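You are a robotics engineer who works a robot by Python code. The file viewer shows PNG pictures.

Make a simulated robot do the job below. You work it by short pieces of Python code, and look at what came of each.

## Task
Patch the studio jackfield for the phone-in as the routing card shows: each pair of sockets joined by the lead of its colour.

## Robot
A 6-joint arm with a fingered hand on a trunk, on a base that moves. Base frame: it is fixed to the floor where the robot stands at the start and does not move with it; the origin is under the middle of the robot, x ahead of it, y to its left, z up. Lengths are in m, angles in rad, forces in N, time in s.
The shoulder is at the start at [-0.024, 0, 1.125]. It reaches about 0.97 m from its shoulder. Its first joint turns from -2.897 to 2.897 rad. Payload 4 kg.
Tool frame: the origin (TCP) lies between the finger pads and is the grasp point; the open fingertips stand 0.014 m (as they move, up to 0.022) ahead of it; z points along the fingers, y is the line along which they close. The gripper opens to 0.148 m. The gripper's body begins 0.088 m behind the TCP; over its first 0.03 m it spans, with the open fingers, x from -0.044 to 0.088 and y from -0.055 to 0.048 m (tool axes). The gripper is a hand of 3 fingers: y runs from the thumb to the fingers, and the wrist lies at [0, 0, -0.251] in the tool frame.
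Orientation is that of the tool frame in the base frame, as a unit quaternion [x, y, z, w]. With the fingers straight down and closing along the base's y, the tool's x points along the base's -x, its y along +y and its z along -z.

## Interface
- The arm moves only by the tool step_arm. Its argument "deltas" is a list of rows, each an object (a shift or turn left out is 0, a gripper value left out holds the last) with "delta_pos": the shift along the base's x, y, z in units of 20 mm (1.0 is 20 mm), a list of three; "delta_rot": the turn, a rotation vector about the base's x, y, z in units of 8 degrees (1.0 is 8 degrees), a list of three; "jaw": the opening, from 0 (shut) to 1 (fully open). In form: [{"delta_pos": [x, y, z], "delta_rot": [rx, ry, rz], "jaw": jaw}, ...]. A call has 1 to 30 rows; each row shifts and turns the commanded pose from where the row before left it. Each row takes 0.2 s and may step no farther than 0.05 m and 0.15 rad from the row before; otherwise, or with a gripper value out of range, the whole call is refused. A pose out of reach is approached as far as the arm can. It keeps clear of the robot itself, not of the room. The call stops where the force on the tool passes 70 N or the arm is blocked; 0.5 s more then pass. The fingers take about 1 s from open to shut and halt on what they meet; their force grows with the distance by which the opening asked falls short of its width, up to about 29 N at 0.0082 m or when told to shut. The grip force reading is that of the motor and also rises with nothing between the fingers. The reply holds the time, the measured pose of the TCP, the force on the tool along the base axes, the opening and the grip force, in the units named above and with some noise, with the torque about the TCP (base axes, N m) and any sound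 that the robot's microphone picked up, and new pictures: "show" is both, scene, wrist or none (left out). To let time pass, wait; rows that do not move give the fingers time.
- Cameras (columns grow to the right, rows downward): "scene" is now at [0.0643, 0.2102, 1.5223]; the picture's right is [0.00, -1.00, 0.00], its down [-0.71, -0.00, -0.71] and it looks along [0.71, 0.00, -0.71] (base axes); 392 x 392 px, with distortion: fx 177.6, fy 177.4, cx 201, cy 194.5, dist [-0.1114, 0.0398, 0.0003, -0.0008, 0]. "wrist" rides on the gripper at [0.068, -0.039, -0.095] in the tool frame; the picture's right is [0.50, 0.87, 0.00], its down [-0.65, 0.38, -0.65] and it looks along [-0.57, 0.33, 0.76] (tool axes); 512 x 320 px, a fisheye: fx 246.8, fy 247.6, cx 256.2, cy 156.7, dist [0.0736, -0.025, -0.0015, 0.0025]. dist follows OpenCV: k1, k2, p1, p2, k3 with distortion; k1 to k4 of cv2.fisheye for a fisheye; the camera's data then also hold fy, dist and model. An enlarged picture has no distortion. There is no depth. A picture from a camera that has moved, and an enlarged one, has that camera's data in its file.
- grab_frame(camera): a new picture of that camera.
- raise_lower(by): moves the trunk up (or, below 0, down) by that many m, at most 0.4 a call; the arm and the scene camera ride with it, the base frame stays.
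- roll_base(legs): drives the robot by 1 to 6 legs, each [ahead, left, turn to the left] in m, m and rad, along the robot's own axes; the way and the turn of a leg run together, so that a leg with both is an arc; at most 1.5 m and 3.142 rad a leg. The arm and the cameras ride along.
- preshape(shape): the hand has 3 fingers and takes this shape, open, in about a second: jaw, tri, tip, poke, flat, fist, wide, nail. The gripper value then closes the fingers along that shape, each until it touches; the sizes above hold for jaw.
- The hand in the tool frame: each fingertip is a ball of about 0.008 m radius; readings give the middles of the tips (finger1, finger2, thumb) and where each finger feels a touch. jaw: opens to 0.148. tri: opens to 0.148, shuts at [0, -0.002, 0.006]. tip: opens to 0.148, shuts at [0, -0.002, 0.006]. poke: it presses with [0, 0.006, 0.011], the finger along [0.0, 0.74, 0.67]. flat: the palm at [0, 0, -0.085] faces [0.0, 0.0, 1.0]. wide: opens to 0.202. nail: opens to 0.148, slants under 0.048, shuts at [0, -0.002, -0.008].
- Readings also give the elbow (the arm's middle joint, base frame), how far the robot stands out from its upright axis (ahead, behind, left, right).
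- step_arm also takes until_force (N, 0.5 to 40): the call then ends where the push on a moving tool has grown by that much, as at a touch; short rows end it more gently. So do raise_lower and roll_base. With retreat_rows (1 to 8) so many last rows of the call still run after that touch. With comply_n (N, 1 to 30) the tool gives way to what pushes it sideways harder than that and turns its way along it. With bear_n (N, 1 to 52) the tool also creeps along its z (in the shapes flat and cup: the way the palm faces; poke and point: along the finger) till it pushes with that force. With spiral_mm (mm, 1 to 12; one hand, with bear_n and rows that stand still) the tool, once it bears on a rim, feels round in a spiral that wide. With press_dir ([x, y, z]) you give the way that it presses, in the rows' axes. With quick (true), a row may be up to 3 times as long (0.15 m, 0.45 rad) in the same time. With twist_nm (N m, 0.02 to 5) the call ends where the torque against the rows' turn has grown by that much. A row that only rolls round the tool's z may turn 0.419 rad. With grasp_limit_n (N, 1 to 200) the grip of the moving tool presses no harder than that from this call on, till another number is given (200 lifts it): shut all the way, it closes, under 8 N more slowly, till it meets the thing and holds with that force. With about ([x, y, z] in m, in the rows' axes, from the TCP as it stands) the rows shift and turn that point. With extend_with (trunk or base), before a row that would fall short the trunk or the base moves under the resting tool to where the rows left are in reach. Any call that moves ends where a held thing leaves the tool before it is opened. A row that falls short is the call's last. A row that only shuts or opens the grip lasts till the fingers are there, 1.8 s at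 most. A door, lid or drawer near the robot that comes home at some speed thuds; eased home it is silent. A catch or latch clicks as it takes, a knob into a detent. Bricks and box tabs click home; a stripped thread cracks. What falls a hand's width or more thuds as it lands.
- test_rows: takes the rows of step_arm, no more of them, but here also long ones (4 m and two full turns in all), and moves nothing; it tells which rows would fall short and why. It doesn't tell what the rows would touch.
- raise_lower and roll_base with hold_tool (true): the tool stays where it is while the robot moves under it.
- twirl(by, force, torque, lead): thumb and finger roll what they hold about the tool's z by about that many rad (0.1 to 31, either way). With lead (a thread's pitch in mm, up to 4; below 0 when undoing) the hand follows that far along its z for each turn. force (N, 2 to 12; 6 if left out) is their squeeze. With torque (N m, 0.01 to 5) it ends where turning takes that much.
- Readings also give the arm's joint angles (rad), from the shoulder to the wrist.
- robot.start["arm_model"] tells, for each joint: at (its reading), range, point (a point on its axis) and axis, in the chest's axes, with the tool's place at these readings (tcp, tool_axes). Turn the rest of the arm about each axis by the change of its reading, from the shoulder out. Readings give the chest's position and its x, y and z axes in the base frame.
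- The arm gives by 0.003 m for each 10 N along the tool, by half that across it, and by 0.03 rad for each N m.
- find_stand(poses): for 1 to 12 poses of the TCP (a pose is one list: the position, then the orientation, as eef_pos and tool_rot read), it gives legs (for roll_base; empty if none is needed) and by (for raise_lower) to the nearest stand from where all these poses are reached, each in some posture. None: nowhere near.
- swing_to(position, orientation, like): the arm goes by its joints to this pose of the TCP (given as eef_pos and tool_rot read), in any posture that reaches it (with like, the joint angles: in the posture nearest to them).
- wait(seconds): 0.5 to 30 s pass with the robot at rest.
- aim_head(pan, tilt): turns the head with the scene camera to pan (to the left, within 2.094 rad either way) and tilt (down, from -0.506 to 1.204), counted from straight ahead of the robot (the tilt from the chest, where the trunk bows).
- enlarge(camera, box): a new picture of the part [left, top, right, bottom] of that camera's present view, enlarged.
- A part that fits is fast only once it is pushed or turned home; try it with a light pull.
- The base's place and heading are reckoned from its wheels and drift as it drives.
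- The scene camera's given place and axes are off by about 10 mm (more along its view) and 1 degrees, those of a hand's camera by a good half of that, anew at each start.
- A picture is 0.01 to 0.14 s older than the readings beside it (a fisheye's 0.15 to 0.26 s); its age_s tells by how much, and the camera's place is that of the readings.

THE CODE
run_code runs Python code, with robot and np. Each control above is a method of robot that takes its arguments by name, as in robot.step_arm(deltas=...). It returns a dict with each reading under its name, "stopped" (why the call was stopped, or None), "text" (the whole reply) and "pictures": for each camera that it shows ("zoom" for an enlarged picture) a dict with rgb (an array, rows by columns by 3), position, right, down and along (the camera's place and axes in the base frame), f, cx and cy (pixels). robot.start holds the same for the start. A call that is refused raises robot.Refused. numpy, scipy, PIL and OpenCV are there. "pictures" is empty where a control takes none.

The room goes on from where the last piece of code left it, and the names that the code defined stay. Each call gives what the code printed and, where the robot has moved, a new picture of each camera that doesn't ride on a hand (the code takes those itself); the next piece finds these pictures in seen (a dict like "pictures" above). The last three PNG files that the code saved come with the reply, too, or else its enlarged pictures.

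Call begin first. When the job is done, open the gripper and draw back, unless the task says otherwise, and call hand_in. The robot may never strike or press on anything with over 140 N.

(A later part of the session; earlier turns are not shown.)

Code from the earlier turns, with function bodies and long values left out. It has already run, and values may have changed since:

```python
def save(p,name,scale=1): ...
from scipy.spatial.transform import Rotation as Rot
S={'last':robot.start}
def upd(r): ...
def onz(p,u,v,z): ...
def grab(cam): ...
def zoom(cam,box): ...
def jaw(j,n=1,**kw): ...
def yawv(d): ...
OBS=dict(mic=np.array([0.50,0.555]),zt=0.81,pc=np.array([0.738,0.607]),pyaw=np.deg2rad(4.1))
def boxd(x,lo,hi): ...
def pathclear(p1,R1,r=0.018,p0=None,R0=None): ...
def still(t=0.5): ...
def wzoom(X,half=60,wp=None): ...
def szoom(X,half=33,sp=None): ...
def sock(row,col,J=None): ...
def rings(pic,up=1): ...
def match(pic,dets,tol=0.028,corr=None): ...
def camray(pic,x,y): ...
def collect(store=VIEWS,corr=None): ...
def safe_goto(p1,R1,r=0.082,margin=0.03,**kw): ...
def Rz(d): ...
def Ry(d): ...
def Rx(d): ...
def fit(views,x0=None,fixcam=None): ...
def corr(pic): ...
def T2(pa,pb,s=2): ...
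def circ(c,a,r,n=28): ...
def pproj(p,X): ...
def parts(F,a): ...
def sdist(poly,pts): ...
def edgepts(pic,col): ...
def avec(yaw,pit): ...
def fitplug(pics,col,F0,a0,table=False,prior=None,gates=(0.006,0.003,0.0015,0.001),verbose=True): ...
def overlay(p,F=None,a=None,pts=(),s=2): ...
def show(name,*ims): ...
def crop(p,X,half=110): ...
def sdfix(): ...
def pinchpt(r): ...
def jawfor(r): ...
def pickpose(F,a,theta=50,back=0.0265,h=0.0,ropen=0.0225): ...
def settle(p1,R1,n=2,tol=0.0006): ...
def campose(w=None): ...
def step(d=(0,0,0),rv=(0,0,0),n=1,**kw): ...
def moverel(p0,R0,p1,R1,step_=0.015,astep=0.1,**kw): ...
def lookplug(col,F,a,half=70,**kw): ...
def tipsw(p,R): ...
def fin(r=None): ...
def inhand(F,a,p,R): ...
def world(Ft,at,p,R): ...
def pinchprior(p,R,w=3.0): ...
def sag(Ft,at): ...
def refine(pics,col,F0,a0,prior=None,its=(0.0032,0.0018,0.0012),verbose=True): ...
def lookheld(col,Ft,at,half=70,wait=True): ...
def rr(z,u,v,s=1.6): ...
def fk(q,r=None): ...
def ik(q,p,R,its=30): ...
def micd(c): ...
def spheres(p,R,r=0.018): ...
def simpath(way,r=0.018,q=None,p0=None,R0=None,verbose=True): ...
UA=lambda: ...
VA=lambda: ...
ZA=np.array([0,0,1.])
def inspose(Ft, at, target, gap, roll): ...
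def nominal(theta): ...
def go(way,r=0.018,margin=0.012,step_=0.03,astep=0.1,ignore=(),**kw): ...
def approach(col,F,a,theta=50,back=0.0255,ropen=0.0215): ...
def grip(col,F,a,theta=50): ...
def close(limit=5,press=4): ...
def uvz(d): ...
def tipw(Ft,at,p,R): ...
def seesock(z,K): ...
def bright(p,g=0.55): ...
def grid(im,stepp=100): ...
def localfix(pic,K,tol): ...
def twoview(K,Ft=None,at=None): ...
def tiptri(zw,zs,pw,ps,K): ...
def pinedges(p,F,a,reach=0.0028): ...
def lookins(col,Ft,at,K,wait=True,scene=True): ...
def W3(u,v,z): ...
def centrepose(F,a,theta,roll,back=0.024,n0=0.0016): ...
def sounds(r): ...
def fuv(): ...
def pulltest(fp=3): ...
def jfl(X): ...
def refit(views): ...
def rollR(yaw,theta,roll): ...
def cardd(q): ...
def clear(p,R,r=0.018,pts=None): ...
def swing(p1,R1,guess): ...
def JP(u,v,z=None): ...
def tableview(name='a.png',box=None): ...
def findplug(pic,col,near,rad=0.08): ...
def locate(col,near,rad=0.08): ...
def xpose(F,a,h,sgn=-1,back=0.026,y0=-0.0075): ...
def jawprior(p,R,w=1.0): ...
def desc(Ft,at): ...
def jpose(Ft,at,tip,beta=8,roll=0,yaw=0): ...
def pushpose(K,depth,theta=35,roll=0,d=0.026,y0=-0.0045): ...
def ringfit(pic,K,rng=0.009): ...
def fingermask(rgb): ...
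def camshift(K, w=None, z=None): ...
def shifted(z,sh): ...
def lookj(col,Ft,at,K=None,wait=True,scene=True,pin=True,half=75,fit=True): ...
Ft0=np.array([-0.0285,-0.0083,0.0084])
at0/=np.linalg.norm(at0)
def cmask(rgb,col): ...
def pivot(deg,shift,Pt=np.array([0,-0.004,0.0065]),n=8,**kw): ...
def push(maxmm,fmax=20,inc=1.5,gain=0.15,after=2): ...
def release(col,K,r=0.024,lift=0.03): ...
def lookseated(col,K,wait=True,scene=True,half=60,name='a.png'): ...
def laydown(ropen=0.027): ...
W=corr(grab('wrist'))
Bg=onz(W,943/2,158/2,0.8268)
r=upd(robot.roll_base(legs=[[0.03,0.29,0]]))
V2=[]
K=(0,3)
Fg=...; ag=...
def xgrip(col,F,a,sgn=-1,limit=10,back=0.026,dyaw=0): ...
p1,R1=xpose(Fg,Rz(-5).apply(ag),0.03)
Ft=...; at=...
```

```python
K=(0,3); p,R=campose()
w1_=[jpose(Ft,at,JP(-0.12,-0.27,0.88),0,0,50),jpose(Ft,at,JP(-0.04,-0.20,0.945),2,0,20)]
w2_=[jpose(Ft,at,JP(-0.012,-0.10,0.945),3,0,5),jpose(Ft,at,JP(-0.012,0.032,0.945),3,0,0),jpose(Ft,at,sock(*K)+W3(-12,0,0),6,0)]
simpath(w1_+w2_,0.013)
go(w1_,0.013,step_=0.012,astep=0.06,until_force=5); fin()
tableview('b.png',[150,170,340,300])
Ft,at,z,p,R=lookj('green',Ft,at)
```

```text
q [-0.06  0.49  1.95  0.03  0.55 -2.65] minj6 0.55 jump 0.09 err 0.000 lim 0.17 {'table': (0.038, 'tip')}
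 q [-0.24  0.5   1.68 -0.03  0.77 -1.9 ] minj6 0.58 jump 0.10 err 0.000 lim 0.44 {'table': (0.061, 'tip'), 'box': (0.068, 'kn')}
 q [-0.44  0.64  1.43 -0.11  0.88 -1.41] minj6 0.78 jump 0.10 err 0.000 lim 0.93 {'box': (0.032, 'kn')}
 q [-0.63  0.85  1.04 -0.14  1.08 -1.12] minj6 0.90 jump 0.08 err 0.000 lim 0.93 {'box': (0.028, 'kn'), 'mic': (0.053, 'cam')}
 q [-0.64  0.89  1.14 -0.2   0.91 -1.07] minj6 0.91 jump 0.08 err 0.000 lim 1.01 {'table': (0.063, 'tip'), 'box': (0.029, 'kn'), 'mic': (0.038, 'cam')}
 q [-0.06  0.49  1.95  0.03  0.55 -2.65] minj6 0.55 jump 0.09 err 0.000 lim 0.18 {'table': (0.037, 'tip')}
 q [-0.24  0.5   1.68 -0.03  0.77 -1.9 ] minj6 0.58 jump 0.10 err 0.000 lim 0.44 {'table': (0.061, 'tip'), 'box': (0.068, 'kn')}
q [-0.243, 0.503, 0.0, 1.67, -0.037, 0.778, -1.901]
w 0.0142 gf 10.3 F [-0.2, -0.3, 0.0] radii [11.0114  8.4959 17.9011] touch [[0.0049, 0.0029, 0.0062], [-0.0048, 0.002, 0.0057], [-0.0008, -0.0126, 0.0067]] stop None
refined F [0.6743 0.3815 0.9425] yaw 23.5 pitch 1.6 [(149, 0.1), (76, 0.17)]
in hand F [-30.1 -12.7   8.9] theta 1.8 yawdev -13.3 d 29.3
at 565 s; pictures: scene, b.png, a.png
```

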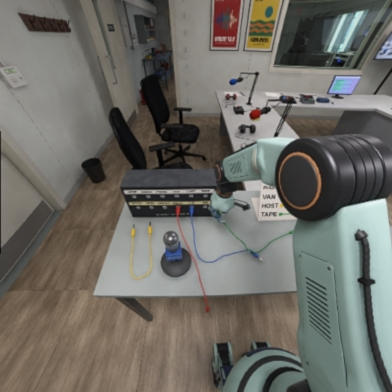

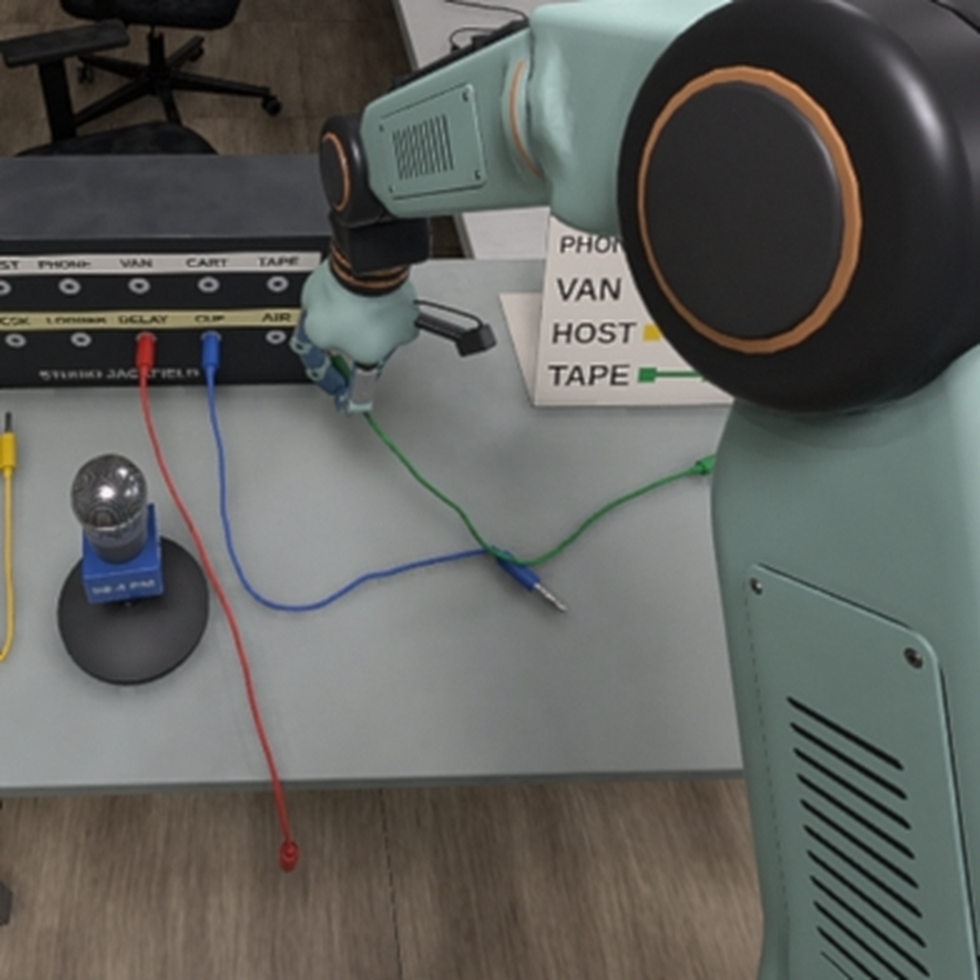

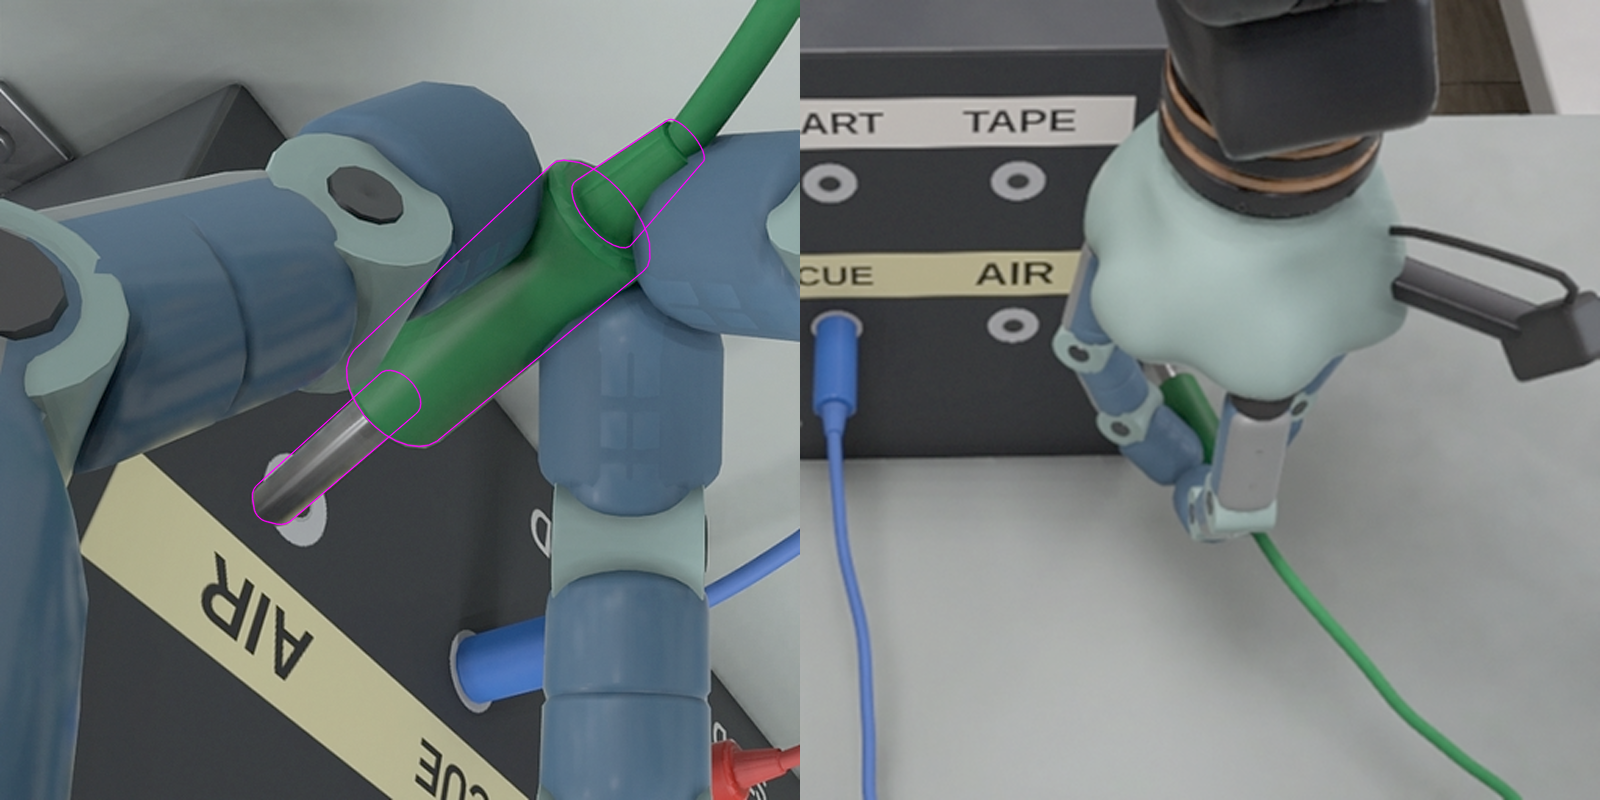

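```python
w2_=[jpose(Ft,at,JP(-0.012,-0.10,0.945),3,0,5),jpose(Ft,at,JP(-0.012,0.032,0.945),3,0,0),jpose(Ft,at,sock(*K)+W3(-12,0,0),6,0)]
go(w2_,0.013,step_=0.012,astep=0.06,until_force=4); fin()
tableview('b.png',[120,170,310,320])
Ft,at,z,p,R=lookj('green',Ft,at,K); fin()
```

```text
q [-0.44  0.64  1.43 -0.11  0.87 -1.4 ] minj6 0.79 jump 0.10 err 0.000 lim 0.93 {'box': (0.032, 'kn')}
 q [-0.64  0.85  1.05 -0.14  1.07 -1.12] minj6 0.90 jump 0.08 err 0.000 lim 0.93 {'box': (0.029, 'kn'), 'mic': (0.052, 'cam')}
 q [-0.64  0.88  1.14 -0.2   0.91 -1.07] minj6 0.91 jump 0.08 err 0.000 lim 1.02 {'table': (0.063, 'tip'), 'box': (0.03, 'kn'), 'mic': (0.038, 'cam')}
q [-0.637, 0.88, 0.0, 1.147, -0.197, 0.906, -1.065]
w 0.0147 gf 9.9 F [-0.4, 0.6, -0.1] radii [ 9.7581  9.626  17.2012] touch [[0.004, 0.0044, 0.0066], [-0.0046, 0.0015, 0.0064], [-0.0011, -0.0117, 0.0075]] stop None
cam shift [ 2.  -1.5  0.1] [((0, 3), 3765), ((1, 4), 4559), ((0, 1), 4416)] [0.1 0.5 0.3]
refined F [0.6867 0.6224 0.8936] yaw 2.9 pitch 5.6 [(181, 0.08), (70, 0.09)]
in hand F [-30.3 -12.4   8.9] theta 2.1 yawdev -13.4 d 29.5
TIP-sock uvz [-11.   -2.3  -1.4] front [-40.4  -2.   -4.3] axis [ 0.9952 -0.0094  0.0978]
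w 0.0147 gf 10.3 F [0.51, 0.1, -0.28] radii [ 9.7581  9.626  17.2012] touch [[0.004, 0.0048, 0.0061], [-0.0041, 0.0021, 0.0059], [-0.0013, -0.0115, 0.0074]] stop None
at 579 s; pictures: scene, b.png, a.png
```

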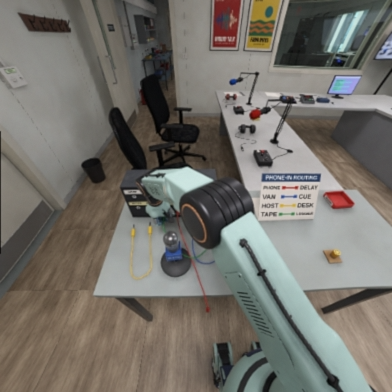

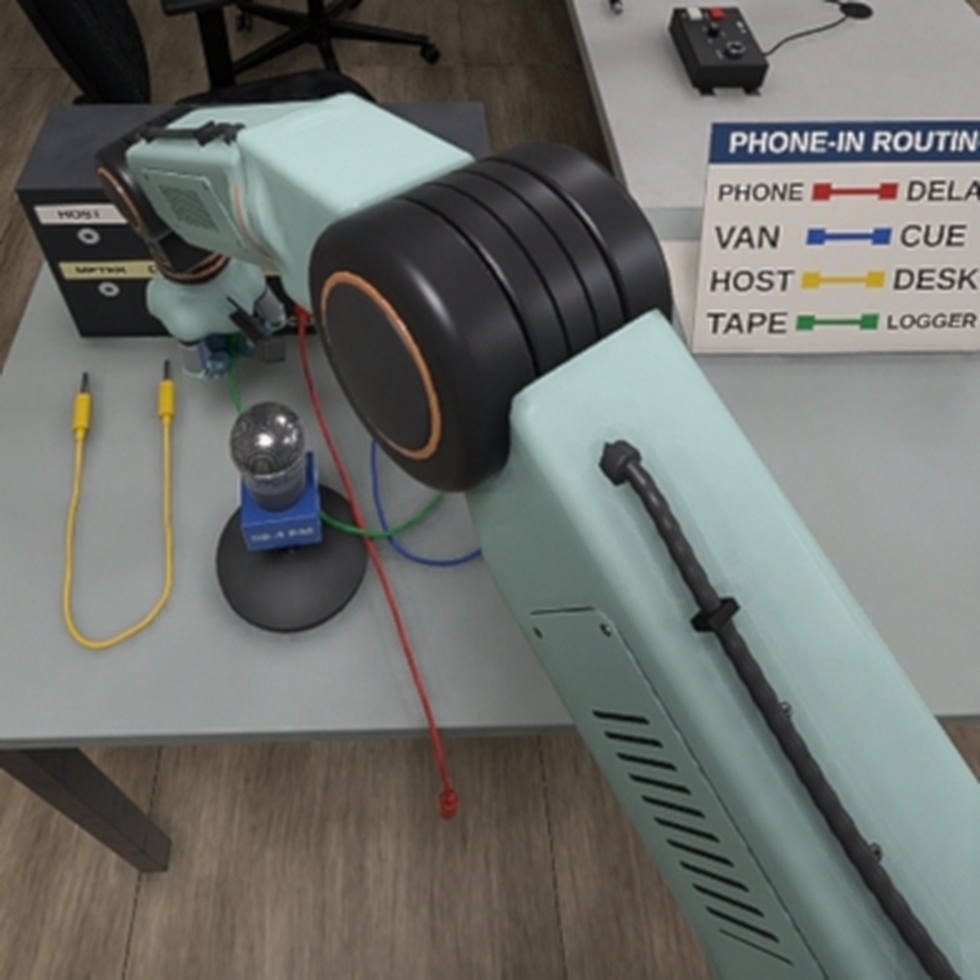

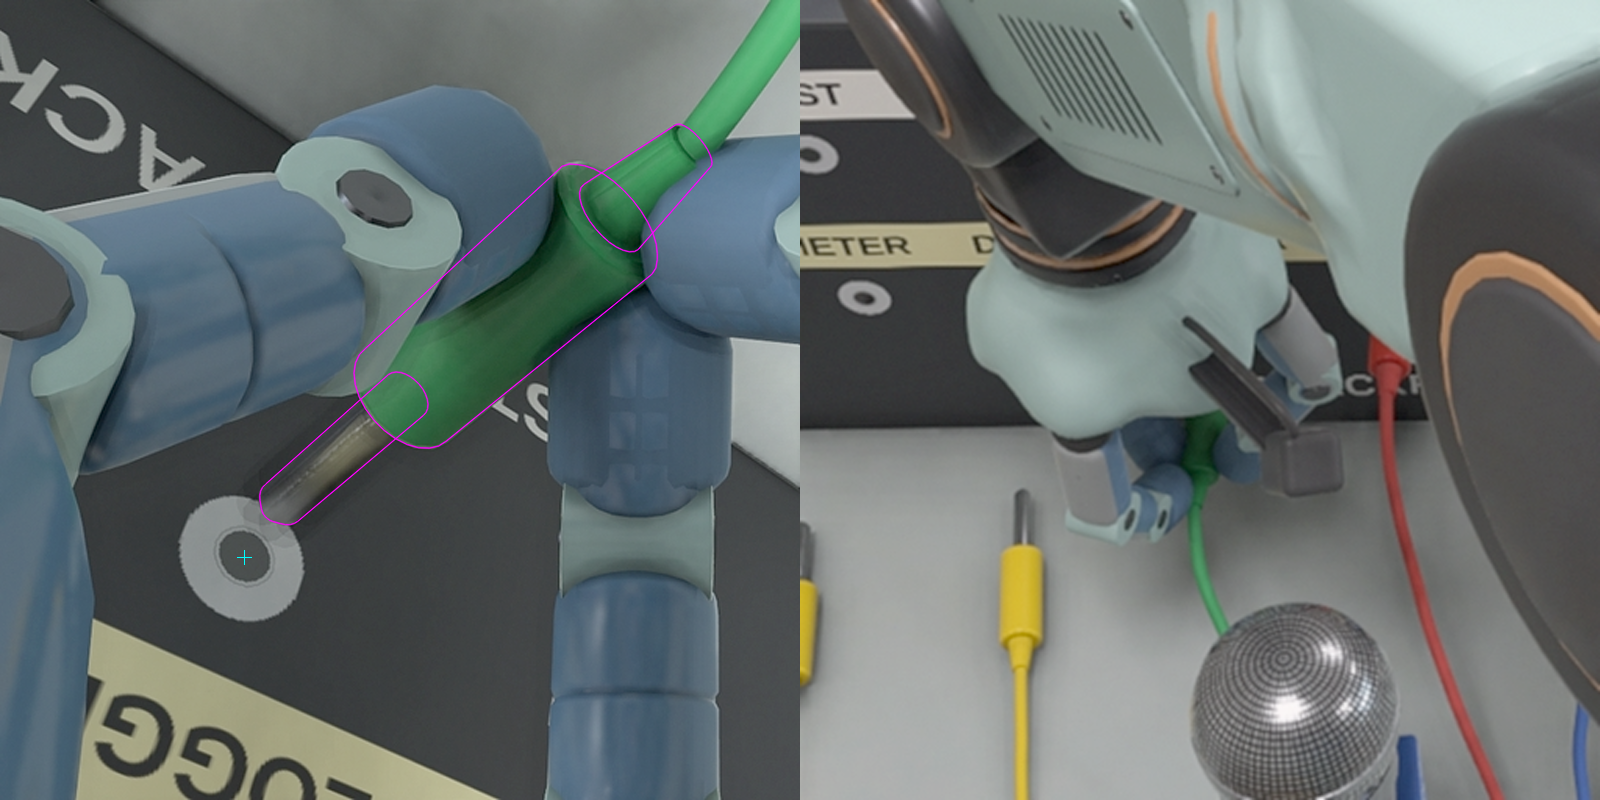

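```python
def enter(col,Ft,at,p,R,K):
    d=sock(*K)+W3(-4,0,0)-tipw(Ft,at,p,R); step(d,n=4)
    Ft,at,z,p,R=lookj(col,Ft,at,K,scene=False,fit=False)
    off=uvz(tipw(Ft,at,p,R)-sock(*K)); step(W3(0,-off[1],-off[2]),n=2)
    r=step(W3(6-off[0],0,0.5),n=10,until_force=2.0); fin()
    Ft_,at_,z,p,R=lookj(col,Ft,at,K,pin=False); print(fuv())
    return Ft_,at_,p,R
Ft_,at_,p,R=enter('green',Ft,at,p,R,K)
```

```text
cam shift [1.3 0.3 0.9] [((0, 3), 3424), ((1, 4), 4510), ((0, 1), 4389)] [0.1 0.3 0.1]
in hand F [-30.3 -12.4   8.9] theta 2.1 yawdev -13.4 d 29.5
TIP-sock uvz [-3.1  0.3 -0.1] front [-32.5   0.6  -3. ] axis [ 0.9952 -0.0118  0.0976]
w 0.0145 gf 10.5 F [-0.4, 0.3, -0.3] radii [10.6104  9.626  17.2012] touch [[0.0046, 0.0042, 0.0066], [-0.0046, 0.0014, 0.0055], [-0.0006, -0.0119, 0.0079]] stop None
cam shift [ 0.6 -0.4  0.3] [((0, 3), 3300), ((1, 4), 4228), ((0, 1), 4373)] [0.1 0.2 0.3]
in hand F [-30.1 -12.8  10. ] theta 4.7 yawdev -13.8 d 29.4
TIP-sock uvz [ 7.   0.2 -0.1] front [-22.5   0.8  -1.7] axis [ 0.9983 -0.0188  0.055 ]
[ 0.2 -0.4 -0.1]
at 584 s; pictures: scene, a.png
```

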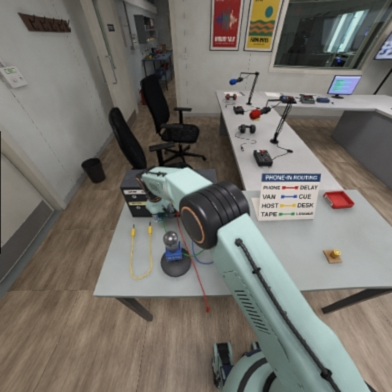

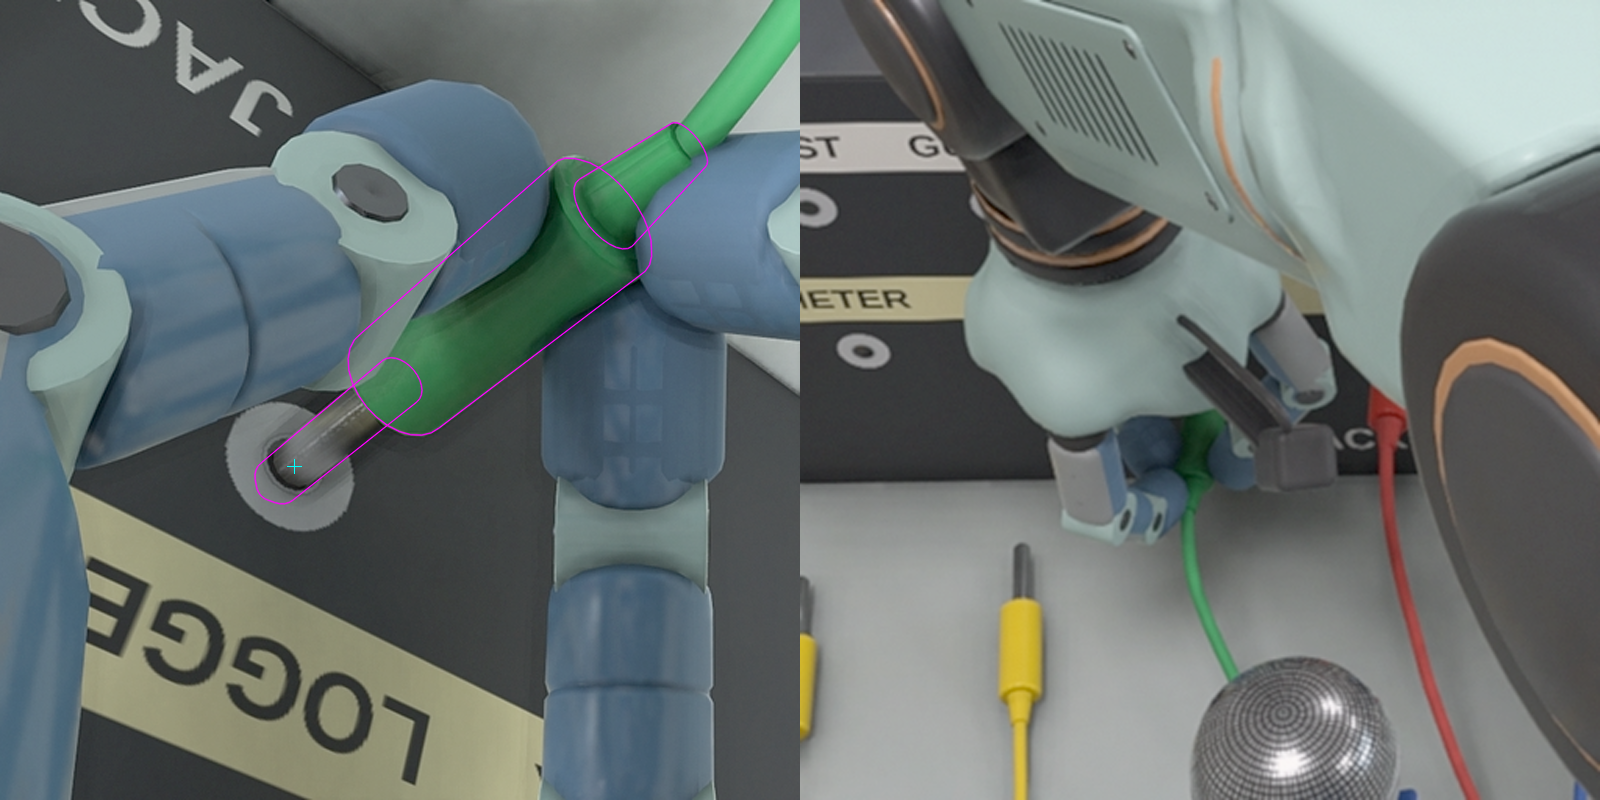

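```python
PT=np.array([0,-0.005,0.007])
def state(K,r=0.011):
    p,R=campose(); zz=R.apply([0,0,1]); c=clear(p,R,r,fk(S['last']['joint angles'])[0])
    print('pinch',uvz(R.apply(PT)+p-sock(*K)),'lean %.1f'%np.rad2deg(np.arcsin(zz@UA())),{k:v for k,v in c.items() if k in('box','mic')},'j6',S['last']['joint angles'][5],'F',fuv())
def level(Ft_,at_,p,R,K,lean=13):
    F1,a1=world(Ft_,at_,p,R); off=uvz(F1-a1*0.028-sock(*K)); print('pinch off',off)
    pivot(0,W3(2,np.clip(-off[1],-3,3)*0.7,np.clip(-off[2],0,7)),PT,n=4); pivot(lean,W3(1,0,0.3),PT,until_force=6); still(); fin(); state(K)
level(Ft_,at_,p,R,K)
jaw(0.0,3,grasp_limit_n=14)
push(9,fmax=13); fin(); state(K)
w=grab('wrist'); z=corr(wzoom(sock(*K)-UA()*0.025,75,w)); show('a.png',overlay(bright(z,0.7),pts=[sock(*K)],s=1.56),overlay(bright(szoom(sock(*K)-UA()*0.12,35),0.7),s=2))
```

```text
pinch off [-50.4   1.3  -3.2]
w 0.0127 gf 10.3 F [-0.8, 0.16, -0.67] radii [ 8.7207  8.6279 17.2012] touch [[0.0027, 0.0028, 0.0061], [-0.0036, 0.0023, 0.0069], [-0.0008, -0.0115, 0.0078]] stop None
pinch [-54.6  -0.5   0.9] lean 20.8 {'box': (0.024, 'kn'), 'mic': (0.035, 'cam')} j6 0.665 F [-0.8  0.2 -0.7]
1.5 [-2.9  0.4 -0.8] gf 13.9 w 0.012 [] 
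3.0 [-4.1  0.2 -0.3] gf 14.0 w 0.012 [] 
4.5 [-6.1  0.  -0.3] gf 14.0 w 0.0119 [] 
6.0 [-4.3 -1.1  0.3] gf 13.7 w 0.0119 [] 
7.5 [-4.8 -0.6 -0.3] gf 14.1 w 0.0119 [] 
9.0 [-5.2 -0.6  0.4] gf 13.6 w 0.0119 [] 
w 0.0119 gf 13.6 F [-5.12, -0.94, 0.35] radii [ 8.132   8.6279 17.2012] touch [[0.0028, 0.0042, 0.0055], [-0.0029, 0.0026, 0.0062], [-0.0011, -0.0125, 0.0077]] stop None
pinch [-46.1   1.2   1.8] lean 20.7 {'box': (0.015, 'kn'), 'mic': (0.042, 'cam')} j6 0.684 F [-5.2 -0.6  0.4]
at 596 s; pictures: scene, a.png
```

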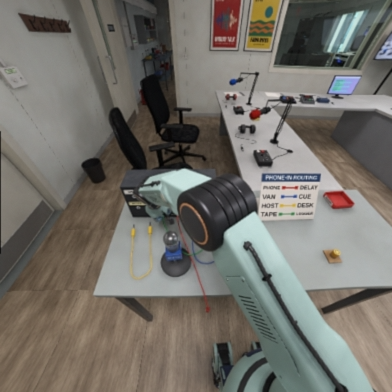

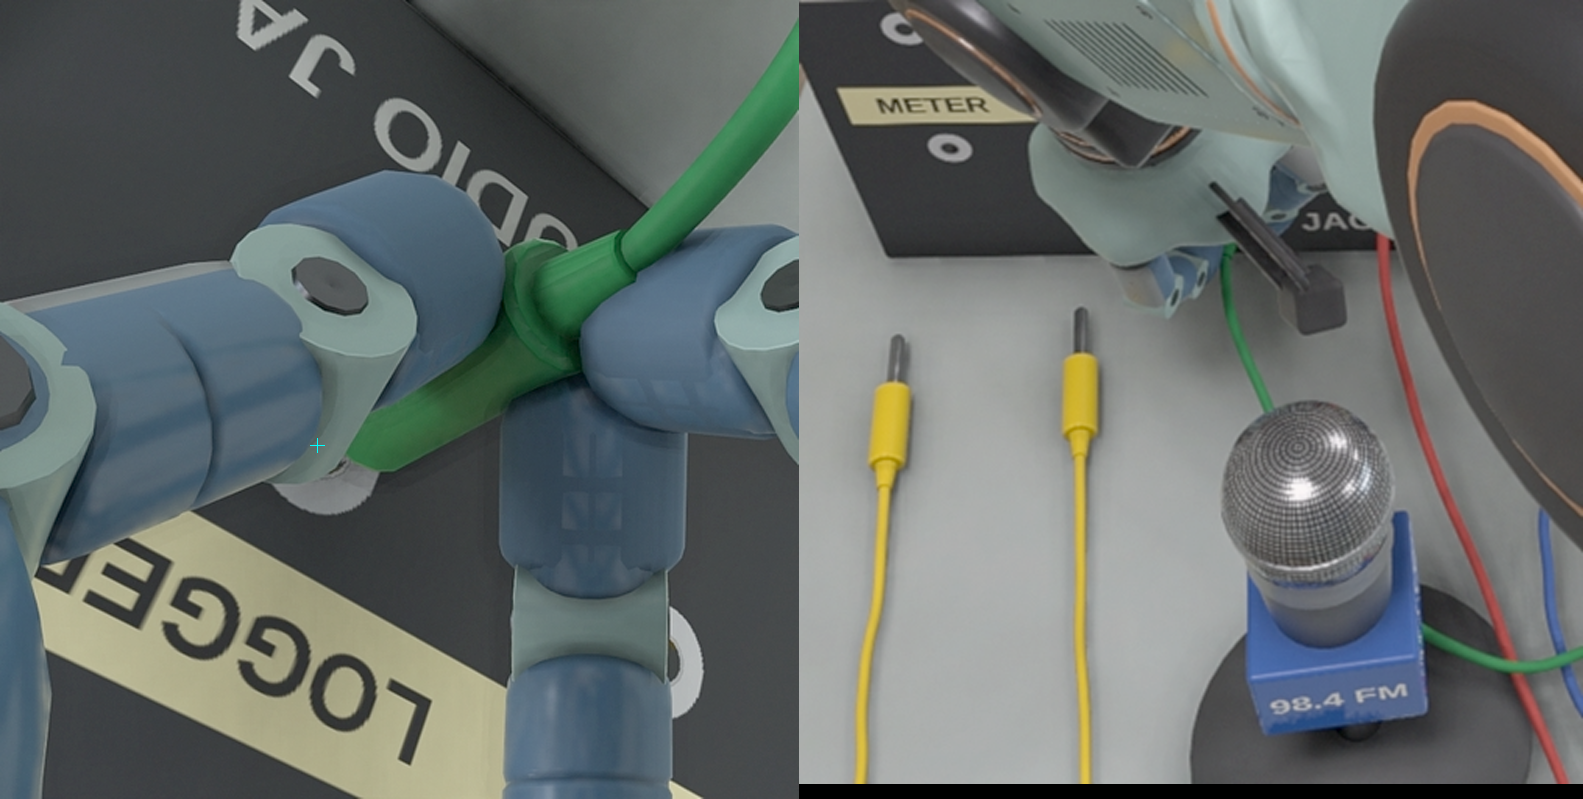

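```python
step(W3(-1,0,0)); pivot(10,W3(0,0,0),PT,until_force=6); still(); state(K)
jaw(0.0,3,grasp_limit_n=18); fin()
snap=push(23,fmax=17); fin(); state(K)
w=grab('wrist'); z=corr(wzoom(sock(*K)-UA()*0.025,75,w)); show('a.png',overlay(bright(z,0.7),pts=[sock(*K)],s=1.56))
```

```text
pinch [-46.1   1.4   1.4] lean 31.0 {'box': (0.024, 'kn'), 'mic': (0.022, 'cam')} j6 0.536 F [-4.5 -0.2  0.4]
w 0.0118 gf 18.0 F [-4.3, -0.23, 0.8] radii [ 8.132   7.7078 17.2012] touch [[0.0029, 0.0035, 0.0057], [-0.0024, 0.0034, 0.0083], [0.0001, -0.0119, 0.0066]] stop None
1.5 [-7.9 -0.5  1.5] gf 18.4 w 0.0118 [] 
3.0 [-11.7  -0.9   1.2] gf 18.2 w 0.0118 [] 
4.5 [-11.8   0.1   0.7] gf 17.7 w 0.0115 [] 
6.0 [-11.9   0.2  -0.5] gf 18.3 w 0.0115 [] 
7.5 [-11.3  -0.3   0.1] gf 18.0 w 0.0115 [] 
9.0 [-11.2  -0.6   0.7] gf 18.6 w 0.0115 [] 
10.5 [-10.6  -0.2   0.7] gf 18.0 w 0.0115 [] 
12.0 [-9.7 -0.3 -0.9] gf 18.2 w 0.0115 [] 
13.5 [-11.   -1.2   1.3] gf 18.3 w 0.0115 [] 
15.0 [-11.4  -1.8   0.5] gf 18.3 w 0.0115 ['heard: snap'] 
16.5 [-11.2   1.2   0.4] gf 17.8 w 0.0114 [] 
18.0 [-15.7  -0.1   1.2] gf 18.2 w 0.0114 [] 
w 0.0114 gf 18.2 F [-15.68, -1.05, 1.25] radii [ 9.3509  7.9322 16.5027] touch [[0.0048, 0.0032, 0.0065], None, [0.0004, -0.0123, 0.0071]] stop None
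pinch [-31.9   0.4   2.7] lean 30.9 {'box': (0.01, 'kn'), 'mic': (0.035, 'cam')} j6 0.55 F [-15.7  -0.1   1.2]
at 612 s; pictures: scene, a.png
```

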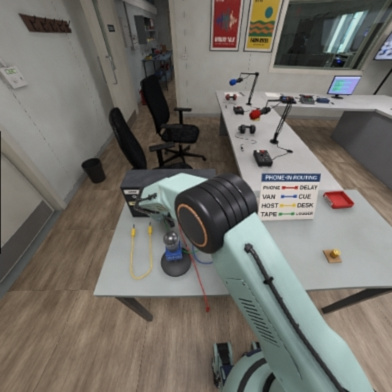

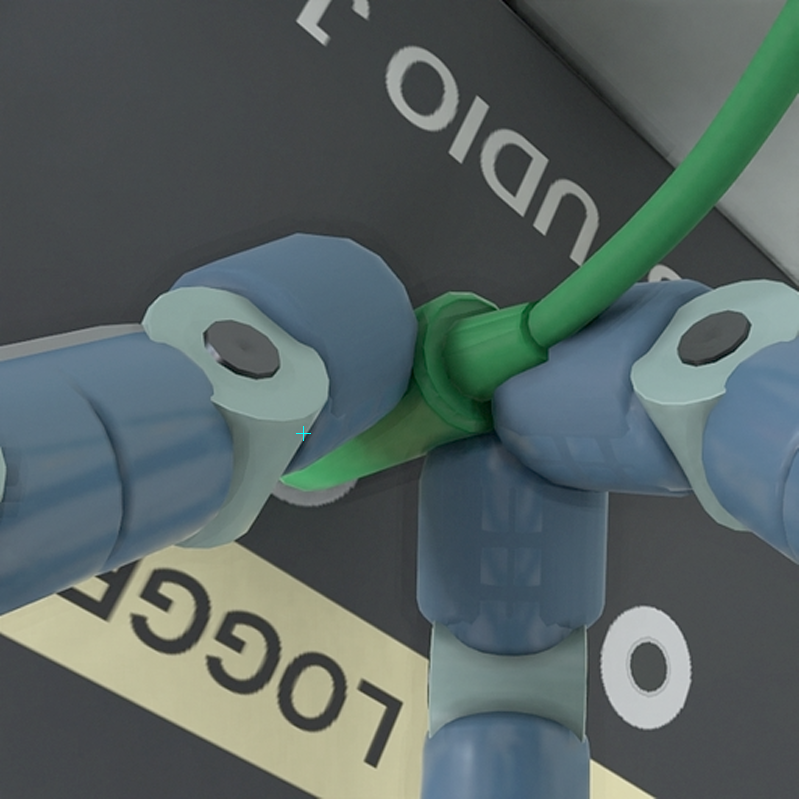

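```python
def release(col,K,r=0.022,lift=0.03):
    pulltest(2.5); step(W3(0.6,0,0)); jaw(jawfor(r),3,grasp_limit_n=5); fin()
    p,R=campose(); zax=R.apply([0,0,1]); d=-zax*lift*0.5+ZA*lift*0.6; lean=np.rad2deg(np.arcsin(zax@UA()))
    if go([(p+d,R),(p+d+W3(-12,0,15),Rot.from_rotvec(VA()*np.deg2rad(lean-15))*R)],r,step_=0.006,astep=0.05,until_force=4,margin=0.0):
        return lookseated(col,K)
release('green',K)
p,R=campose()
if go([(p+W3(0,0,110),R),(JP(-0.12,-0.30,1.10),xpose(JP(0,0),yawv(0),0)[1]),(JP(-0.22,-0.62,1.08),xpose(JP(0,0),yawv(-20),0)[1])],0.022):
    still(); tv=zoom('scene',[130,170,300,320]); save(tv,'b.png',2.7)
```

```text
pull [-12.1   0.5   0.9] []
pull [-7.2  0.5  1. ] []
pull [-1.8  0.6  1.4] []
pull [-0.1 -1.9  2.4] []
pull [ 0.5 -0.7  1. ] []
pull [ 2.5 -0.1  0.6] []
w 0.0272 gf 0.1 F [0.39, 0.06, 0.26] radii [22.5878 21.855  22.4002] touch None stop None
 q [-0.71  0.74  1.44 -0.83  0.58 -0.48] minj6 0.56 jump 0.03 err 0.000 lim 1.13 {'table': (0.077, 'tip'), 'box': (0.015, 'kn'), 'mic': (0.034, 'cam')}
 q [-0.66  0.78  1.2  -0.31  0.86 -0.98] minj6 0.63 jump 0.17 err 0.000 lim 1.14 {'box': (0.018, 'kn'), 'mic': (0.035, 'cam')}
q [-0.66, 0.784, 0.0, 1.196, -0.305, 0.864, -0.986]
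cam shift [ 0.1 -0.4 -0.6] [((0, 2), 3225), ((1, 3), 4130), ((0, 1), 4255)] [0.2 0.3 0.1]
front [-1.7  0.   0.3] depth 27.8 (scan 28.7) axis [ 0.9995  0.0163 -0.026 ]
 q [-0.67  0.68  1.06 -0.26  1.1  -1.05] minj6 0.91 jump 0.05 err 0.000 lim 0.91 {'box': (0.017, 'kn'), 'mic': (0.057, 'cam')}
 q [-0.09  0.28  1.57 -0.01  1.16 -1.43] minj6 1.05 jump 0.06 err 0.000 lim 0.85 {'box': (0.045, 'tip')}
 q [ 0.62  0.28  1.66  0.09  1.09 -1.83] minj6 1.08 jump 0.05 err 0.000 lim 0.84 {}
q [0.623, 0.279, 0.0, 1.66, 0.087, 1.096, -1.834]
at 631 s; pictures: scene, a.png, b.png
```

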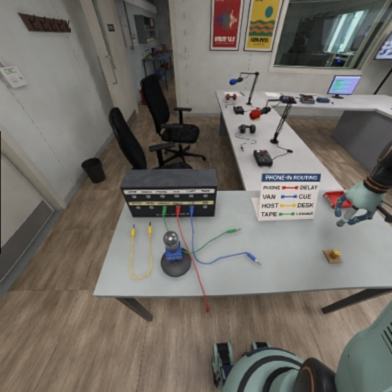

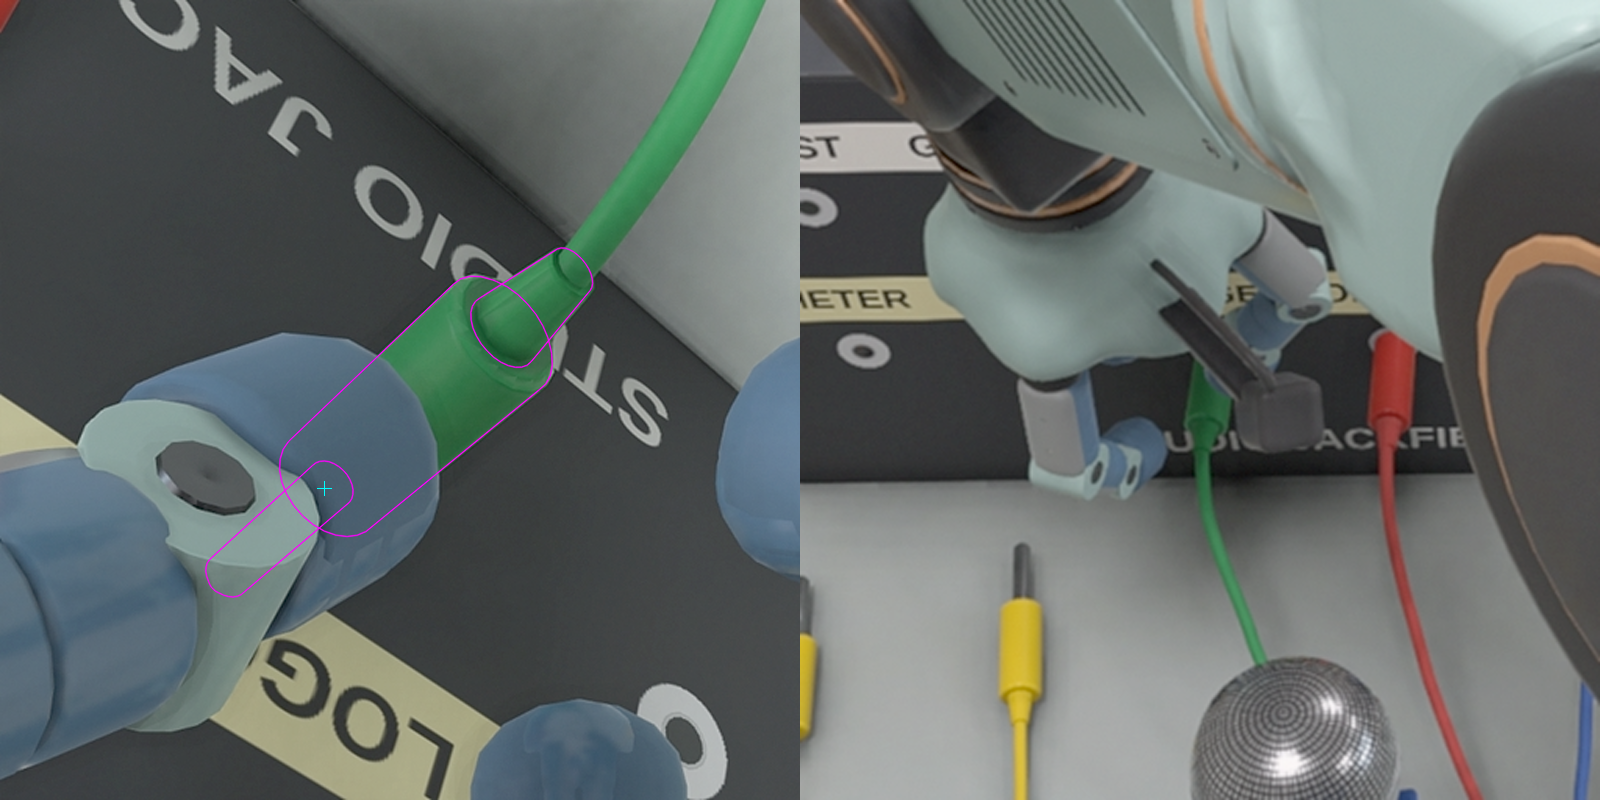

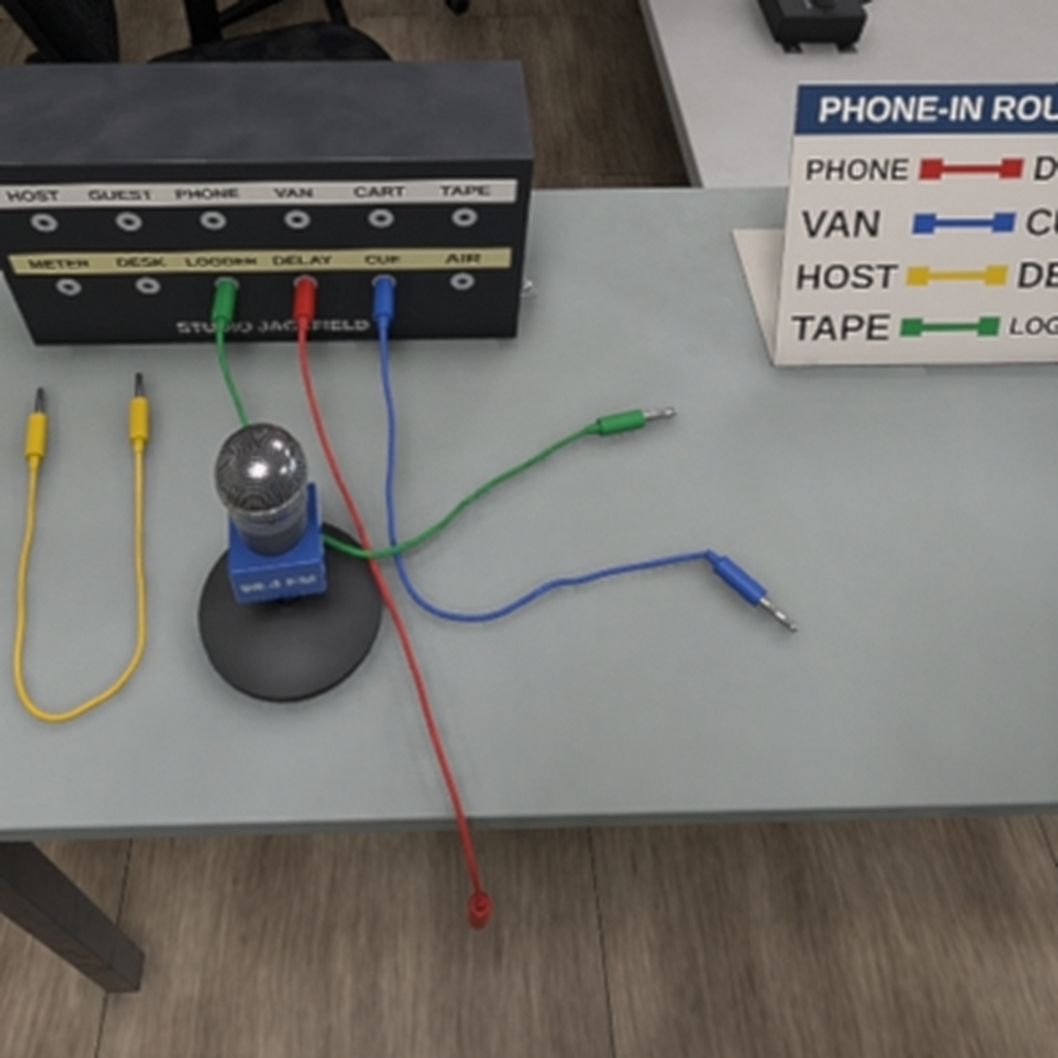

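```python
def S3(u,v,z=0.8268,s=2.7): return onz(tv,(u+.5)/s-.5,(v+.5)/s-.5,z)
Fg=S3(643,417); Bg=S3(598,424); ag=(Fg-Bg)/np.linalg.norm(Fg-Bg); Fb=S3(757,598); Bb=S3(720,566); ab=(Fb-Bb)/np.linalg.norm(Fb-Bb)
print(Fg,np.rad2deg(np.arctan2(ag[1],ag[0])),Fb,np.rad2deg(np.arctan2(ab[1],ab[0])))
def pick(col,F,a,via=(),back=0.0245,dyaw=0):
    jaw(jawfor(0.028),2)
    p1,R1=xpose(F,Rz(dyaw).apply(a),0.075,back=back)
    if not go(list(via)+[(p1,R1)],0.028): return None
    F,a=locate(col,F-a*0.018,0.05)
    p1,R1=xpose(F,Rz(dyaw).apply(a),0.03,back=back)
    if go([(p1,R1)],0.028): return xgrip(col,F,a,back=back,dyaw=dyaw)
Ft,at=pick('green',Fg,ag,[(JP(-0.17,-0.36,1.02),xpose(JP(0,0),yawv(-60),0)[1])])
```

```text
[0.6668 0.2928 0.8268] -77.06791807800076 [0.5217 0.2273 0.8268] -135.05434426024829
 q [ 0.04  0.24  1.88  0.01  0.89 -0.52] minj6 0.89 jump 0.10 err 0.000 lim 0.68 {}
 q [-0.13  0.63  1.57 -0.02  0.81 -0.03] minj6 0.81 jump 0.07 err 0.000 lim 0.71 {'table': (0.074, 'tip'), 'box': (0.047, 'kn')}
q [-0.14, 0.625, 0.0, 1.58, -0.023, 0.806, -0.024]
[(array([0.661 , 0.2867, 0.8268]), np.float64(-72.8))]
fit F [0.6604 0.2863 0.8268] yaw -74.2 pitch 0.0 n [237] rms 0.19 mm
 q [-0.12  0.69  1.62 -0.02  0.71 -0.09] minj6 0.71 jump 0.05 err 0.000 lim 0.95 {'table': (0.029, 'tip'), 'box': (0.054, 'kn')}
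q [-0.127, 0.698, 0.0, 1.607, -0.03, 0.703, -0.079]
fit F [0.6601 0.2878 0.8268] yaw -74.2 pitch 0.0 n [204] rms 0.19 mm
move [-1.3 -0.5 -6.1]
fit F [0.6611 0.2882 0.8268] yaw -73.9 pitch 0.0 n [233] rms 0.22 mm
move [ -1.4   1.7 -15.4]
w 0.0397 gf 0.2 F [0.8, 0.6, 0.1] radii [28.4412 27.6235 27.8016] touch [[0.0245, 0.01, 0.0154], None, None] stop stopped in row 10: the force on the tool changed by as much as was asked; the commanded pose now lies on the row's line, as far along as the tool got
tip height -0.0010661022534469433
w 0.0183 gf 4.8 F [-0.14, -0.01, 0.8] radii [17.8891 15.4548 17.0026] touch [[0.0098, 0.005, 0.0056], [-0.0114, 0.0027, 0.0061], [-0.0011, -0.0131, 0.0084]] stop None
w 0.0182 gf 7.4 F [-0.14, -0.09, 0.51] radii [16.2929 14.2888 17.0026] touch [[0.01, 0.0046, 0.0059], [-0.0115, 0.0018, 0.0052], [-0.0012, -0.0117, 0.0076]] stop None
w 0.019 gf 7.4 F [-0.1, 0.4, -1.9] radii [16.2929 15.2532 17.0026] touch [[0.01, 0.0051, 0.0046], [-0.0116, 0.0011, 0.0064], [-0.0006, -0.0108, 0.0054]] stop None
in hand F [-24.5  -8.5   9.1] theta 4.4 yawdev -9.5 d 24.3
refined F [0.6582 0.2865 0.8537] yaw -84.1 pitch -3.6 [(203, 0.13), (66, 0.21)]
in hand F [-24.6  -8.6   9.1] theta 3.6 yawdev -9.9 d 24.3
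w 0.0185 gf 7.0 F [-0.06, 0.02, -0.24] radii [16.473  15.2532 17.0026] touch [[0.0103, 0.0046, 0.0053], [-0.0118, 0.0012, 0.0053], [-0.0009, -0.0113, 0.0062]] stop None
at 648 s; pictures: scene, a.png
```

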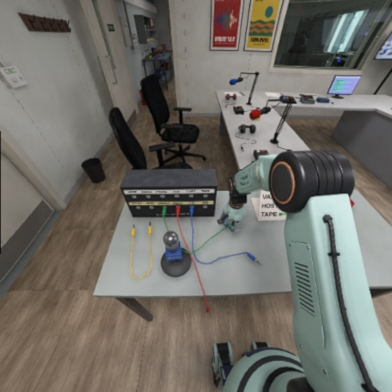

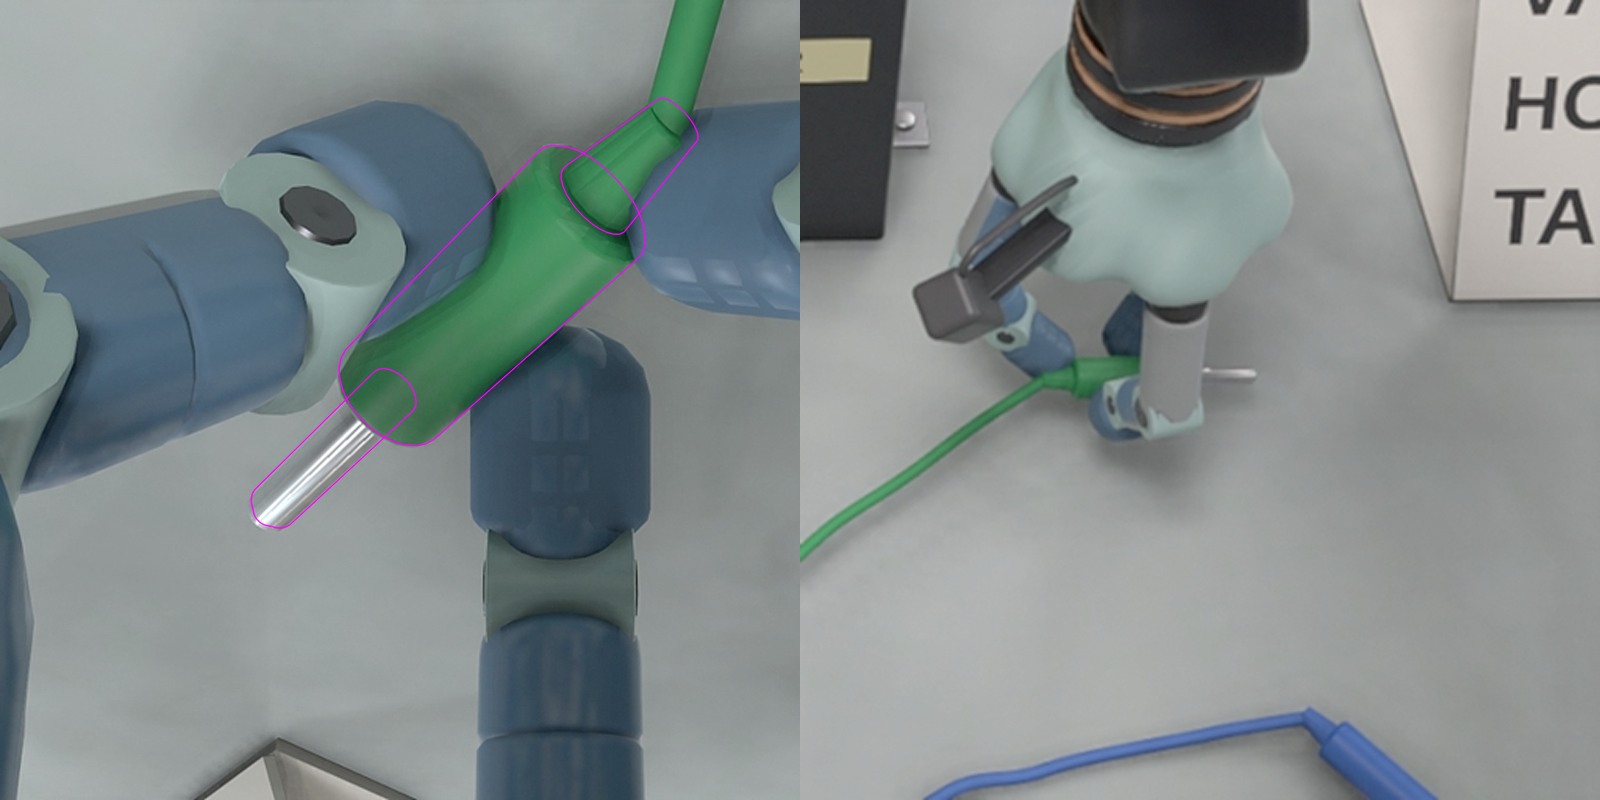

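```python
K=(1,6)
way=[jpose(Ft,at,JP(-0.10,-0.29,0.92),0,0,-55),jpose(Ft,at,JP(-0.05,-0.20,0.97),4,0,-20),jpose(Ft,at,sock(*K)+W3(-12,0,0),9,0)]
simpath(way+[pushpose(K,0.012,36,0,0.026),pushpose(K,0.03,36,0,0.026)],0.014)
go(way,0.014,step_=0.012,astep=0.06,until_force=4); fin()
tableview('b.png',[120,170,310,320])
Ft,at,z,p,R=lookj('green',Ft,at,K); fin()
```

```text
q [-0.23  0.49  1.79 -0.13  0.72 -0.47] minj6 0.71 jump 0.04 err 0.000 lim 0.78 {'table': (0.037, 'tip'), 'box': (0.063, 'body')}
 q [-0.36  0.47  1.67 -0.18  0.78 -0.93] minj6 0.72 jump 0.05 err 0.000 lim 0.79 {'box': (0.047, 'kn')}
 q [-0.37  0.51  1.63 -0.19  0.69 -1.26] minj6 0.69 jump 0.07 err 0.000 lim 0.90 {'box': (0.026, 'kn')}
 q [-0.42  0.43  1.91 -1.27  0.29 -0.01] minj6 0.29 jump 0.32 err 0.000 lim 0.66 {'box': (0.019, 'kn')}
 q [-0.4   0.46  1.84 -1.17  0.29 -0.13] minj6 0.29 jump 0.06 err 0.000 lim 0.69 {'box': (0.001, 'kn')}
 q [-0.23  0.49  1.79 -0.13  0.72 -0.47] minj6 0.70 jump 0.05 err 0.000 lim 0.78 {'table': (0.035, 'tip'), 'box': (0.064, 'body')}
 q [-0.36  0.47  1.67 -0.18  0.78 -0.93] minj6 0.72 jump 0.05 err 0.000 lim 0.79 {'box': (0.047, 'kn')}
 q [-0.37  0.51  1.63 -0.19  0.69 -1.26] minj6 0.69 jump 0.07 err 0.000 lim 0.90 {'box': (0.026, 'kn')}
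q [-0.37, 0.508, 0.0, 1.611, -0.194, 0.702, -1.265]
w 0.0173 gf 7.1 F [-0.2, 0.4, -0.3] radii [16.421  12.2642 17.3046] touch [[0.009, 0.0048, 0.0061], [-0.0091, 0.0022, 0.0057], [-0.0011, -0.0112, 0.0057]] stop None
cam shift [ 1.5 -0.5  0.3] [((1, 6), 3538), ((1, 4), 4284), ((1, 3), 4256)] [0.1 0.1 0.2]
refined F [0.6996 0.4323 0.9698] yaw 0.4 pitch 9.5 [(214, 0.18), (73, 0.1)]
in hand F [-24.9 -10.2   9.1] theta 3.1 yawdev -13.2 d 24.3
TIP-sock uvz [-10.1  -2.    1.7] front [-39.1  -0.4  -3.1] axis [ 0.9849 -0.0526  0.1648]
w 0.0172 gf 7.5 F [0.2, 0.12, -0.3] radii [16.421  12.2642 17.3046] touch [[0.0097, 0.0054, 0.0063], [-0.0088, 0.0022, 0.0056], [-0.0014, -0.0105, 0.0061]] stop None
at 658 s; pictures: scene, b.png, a.png
```

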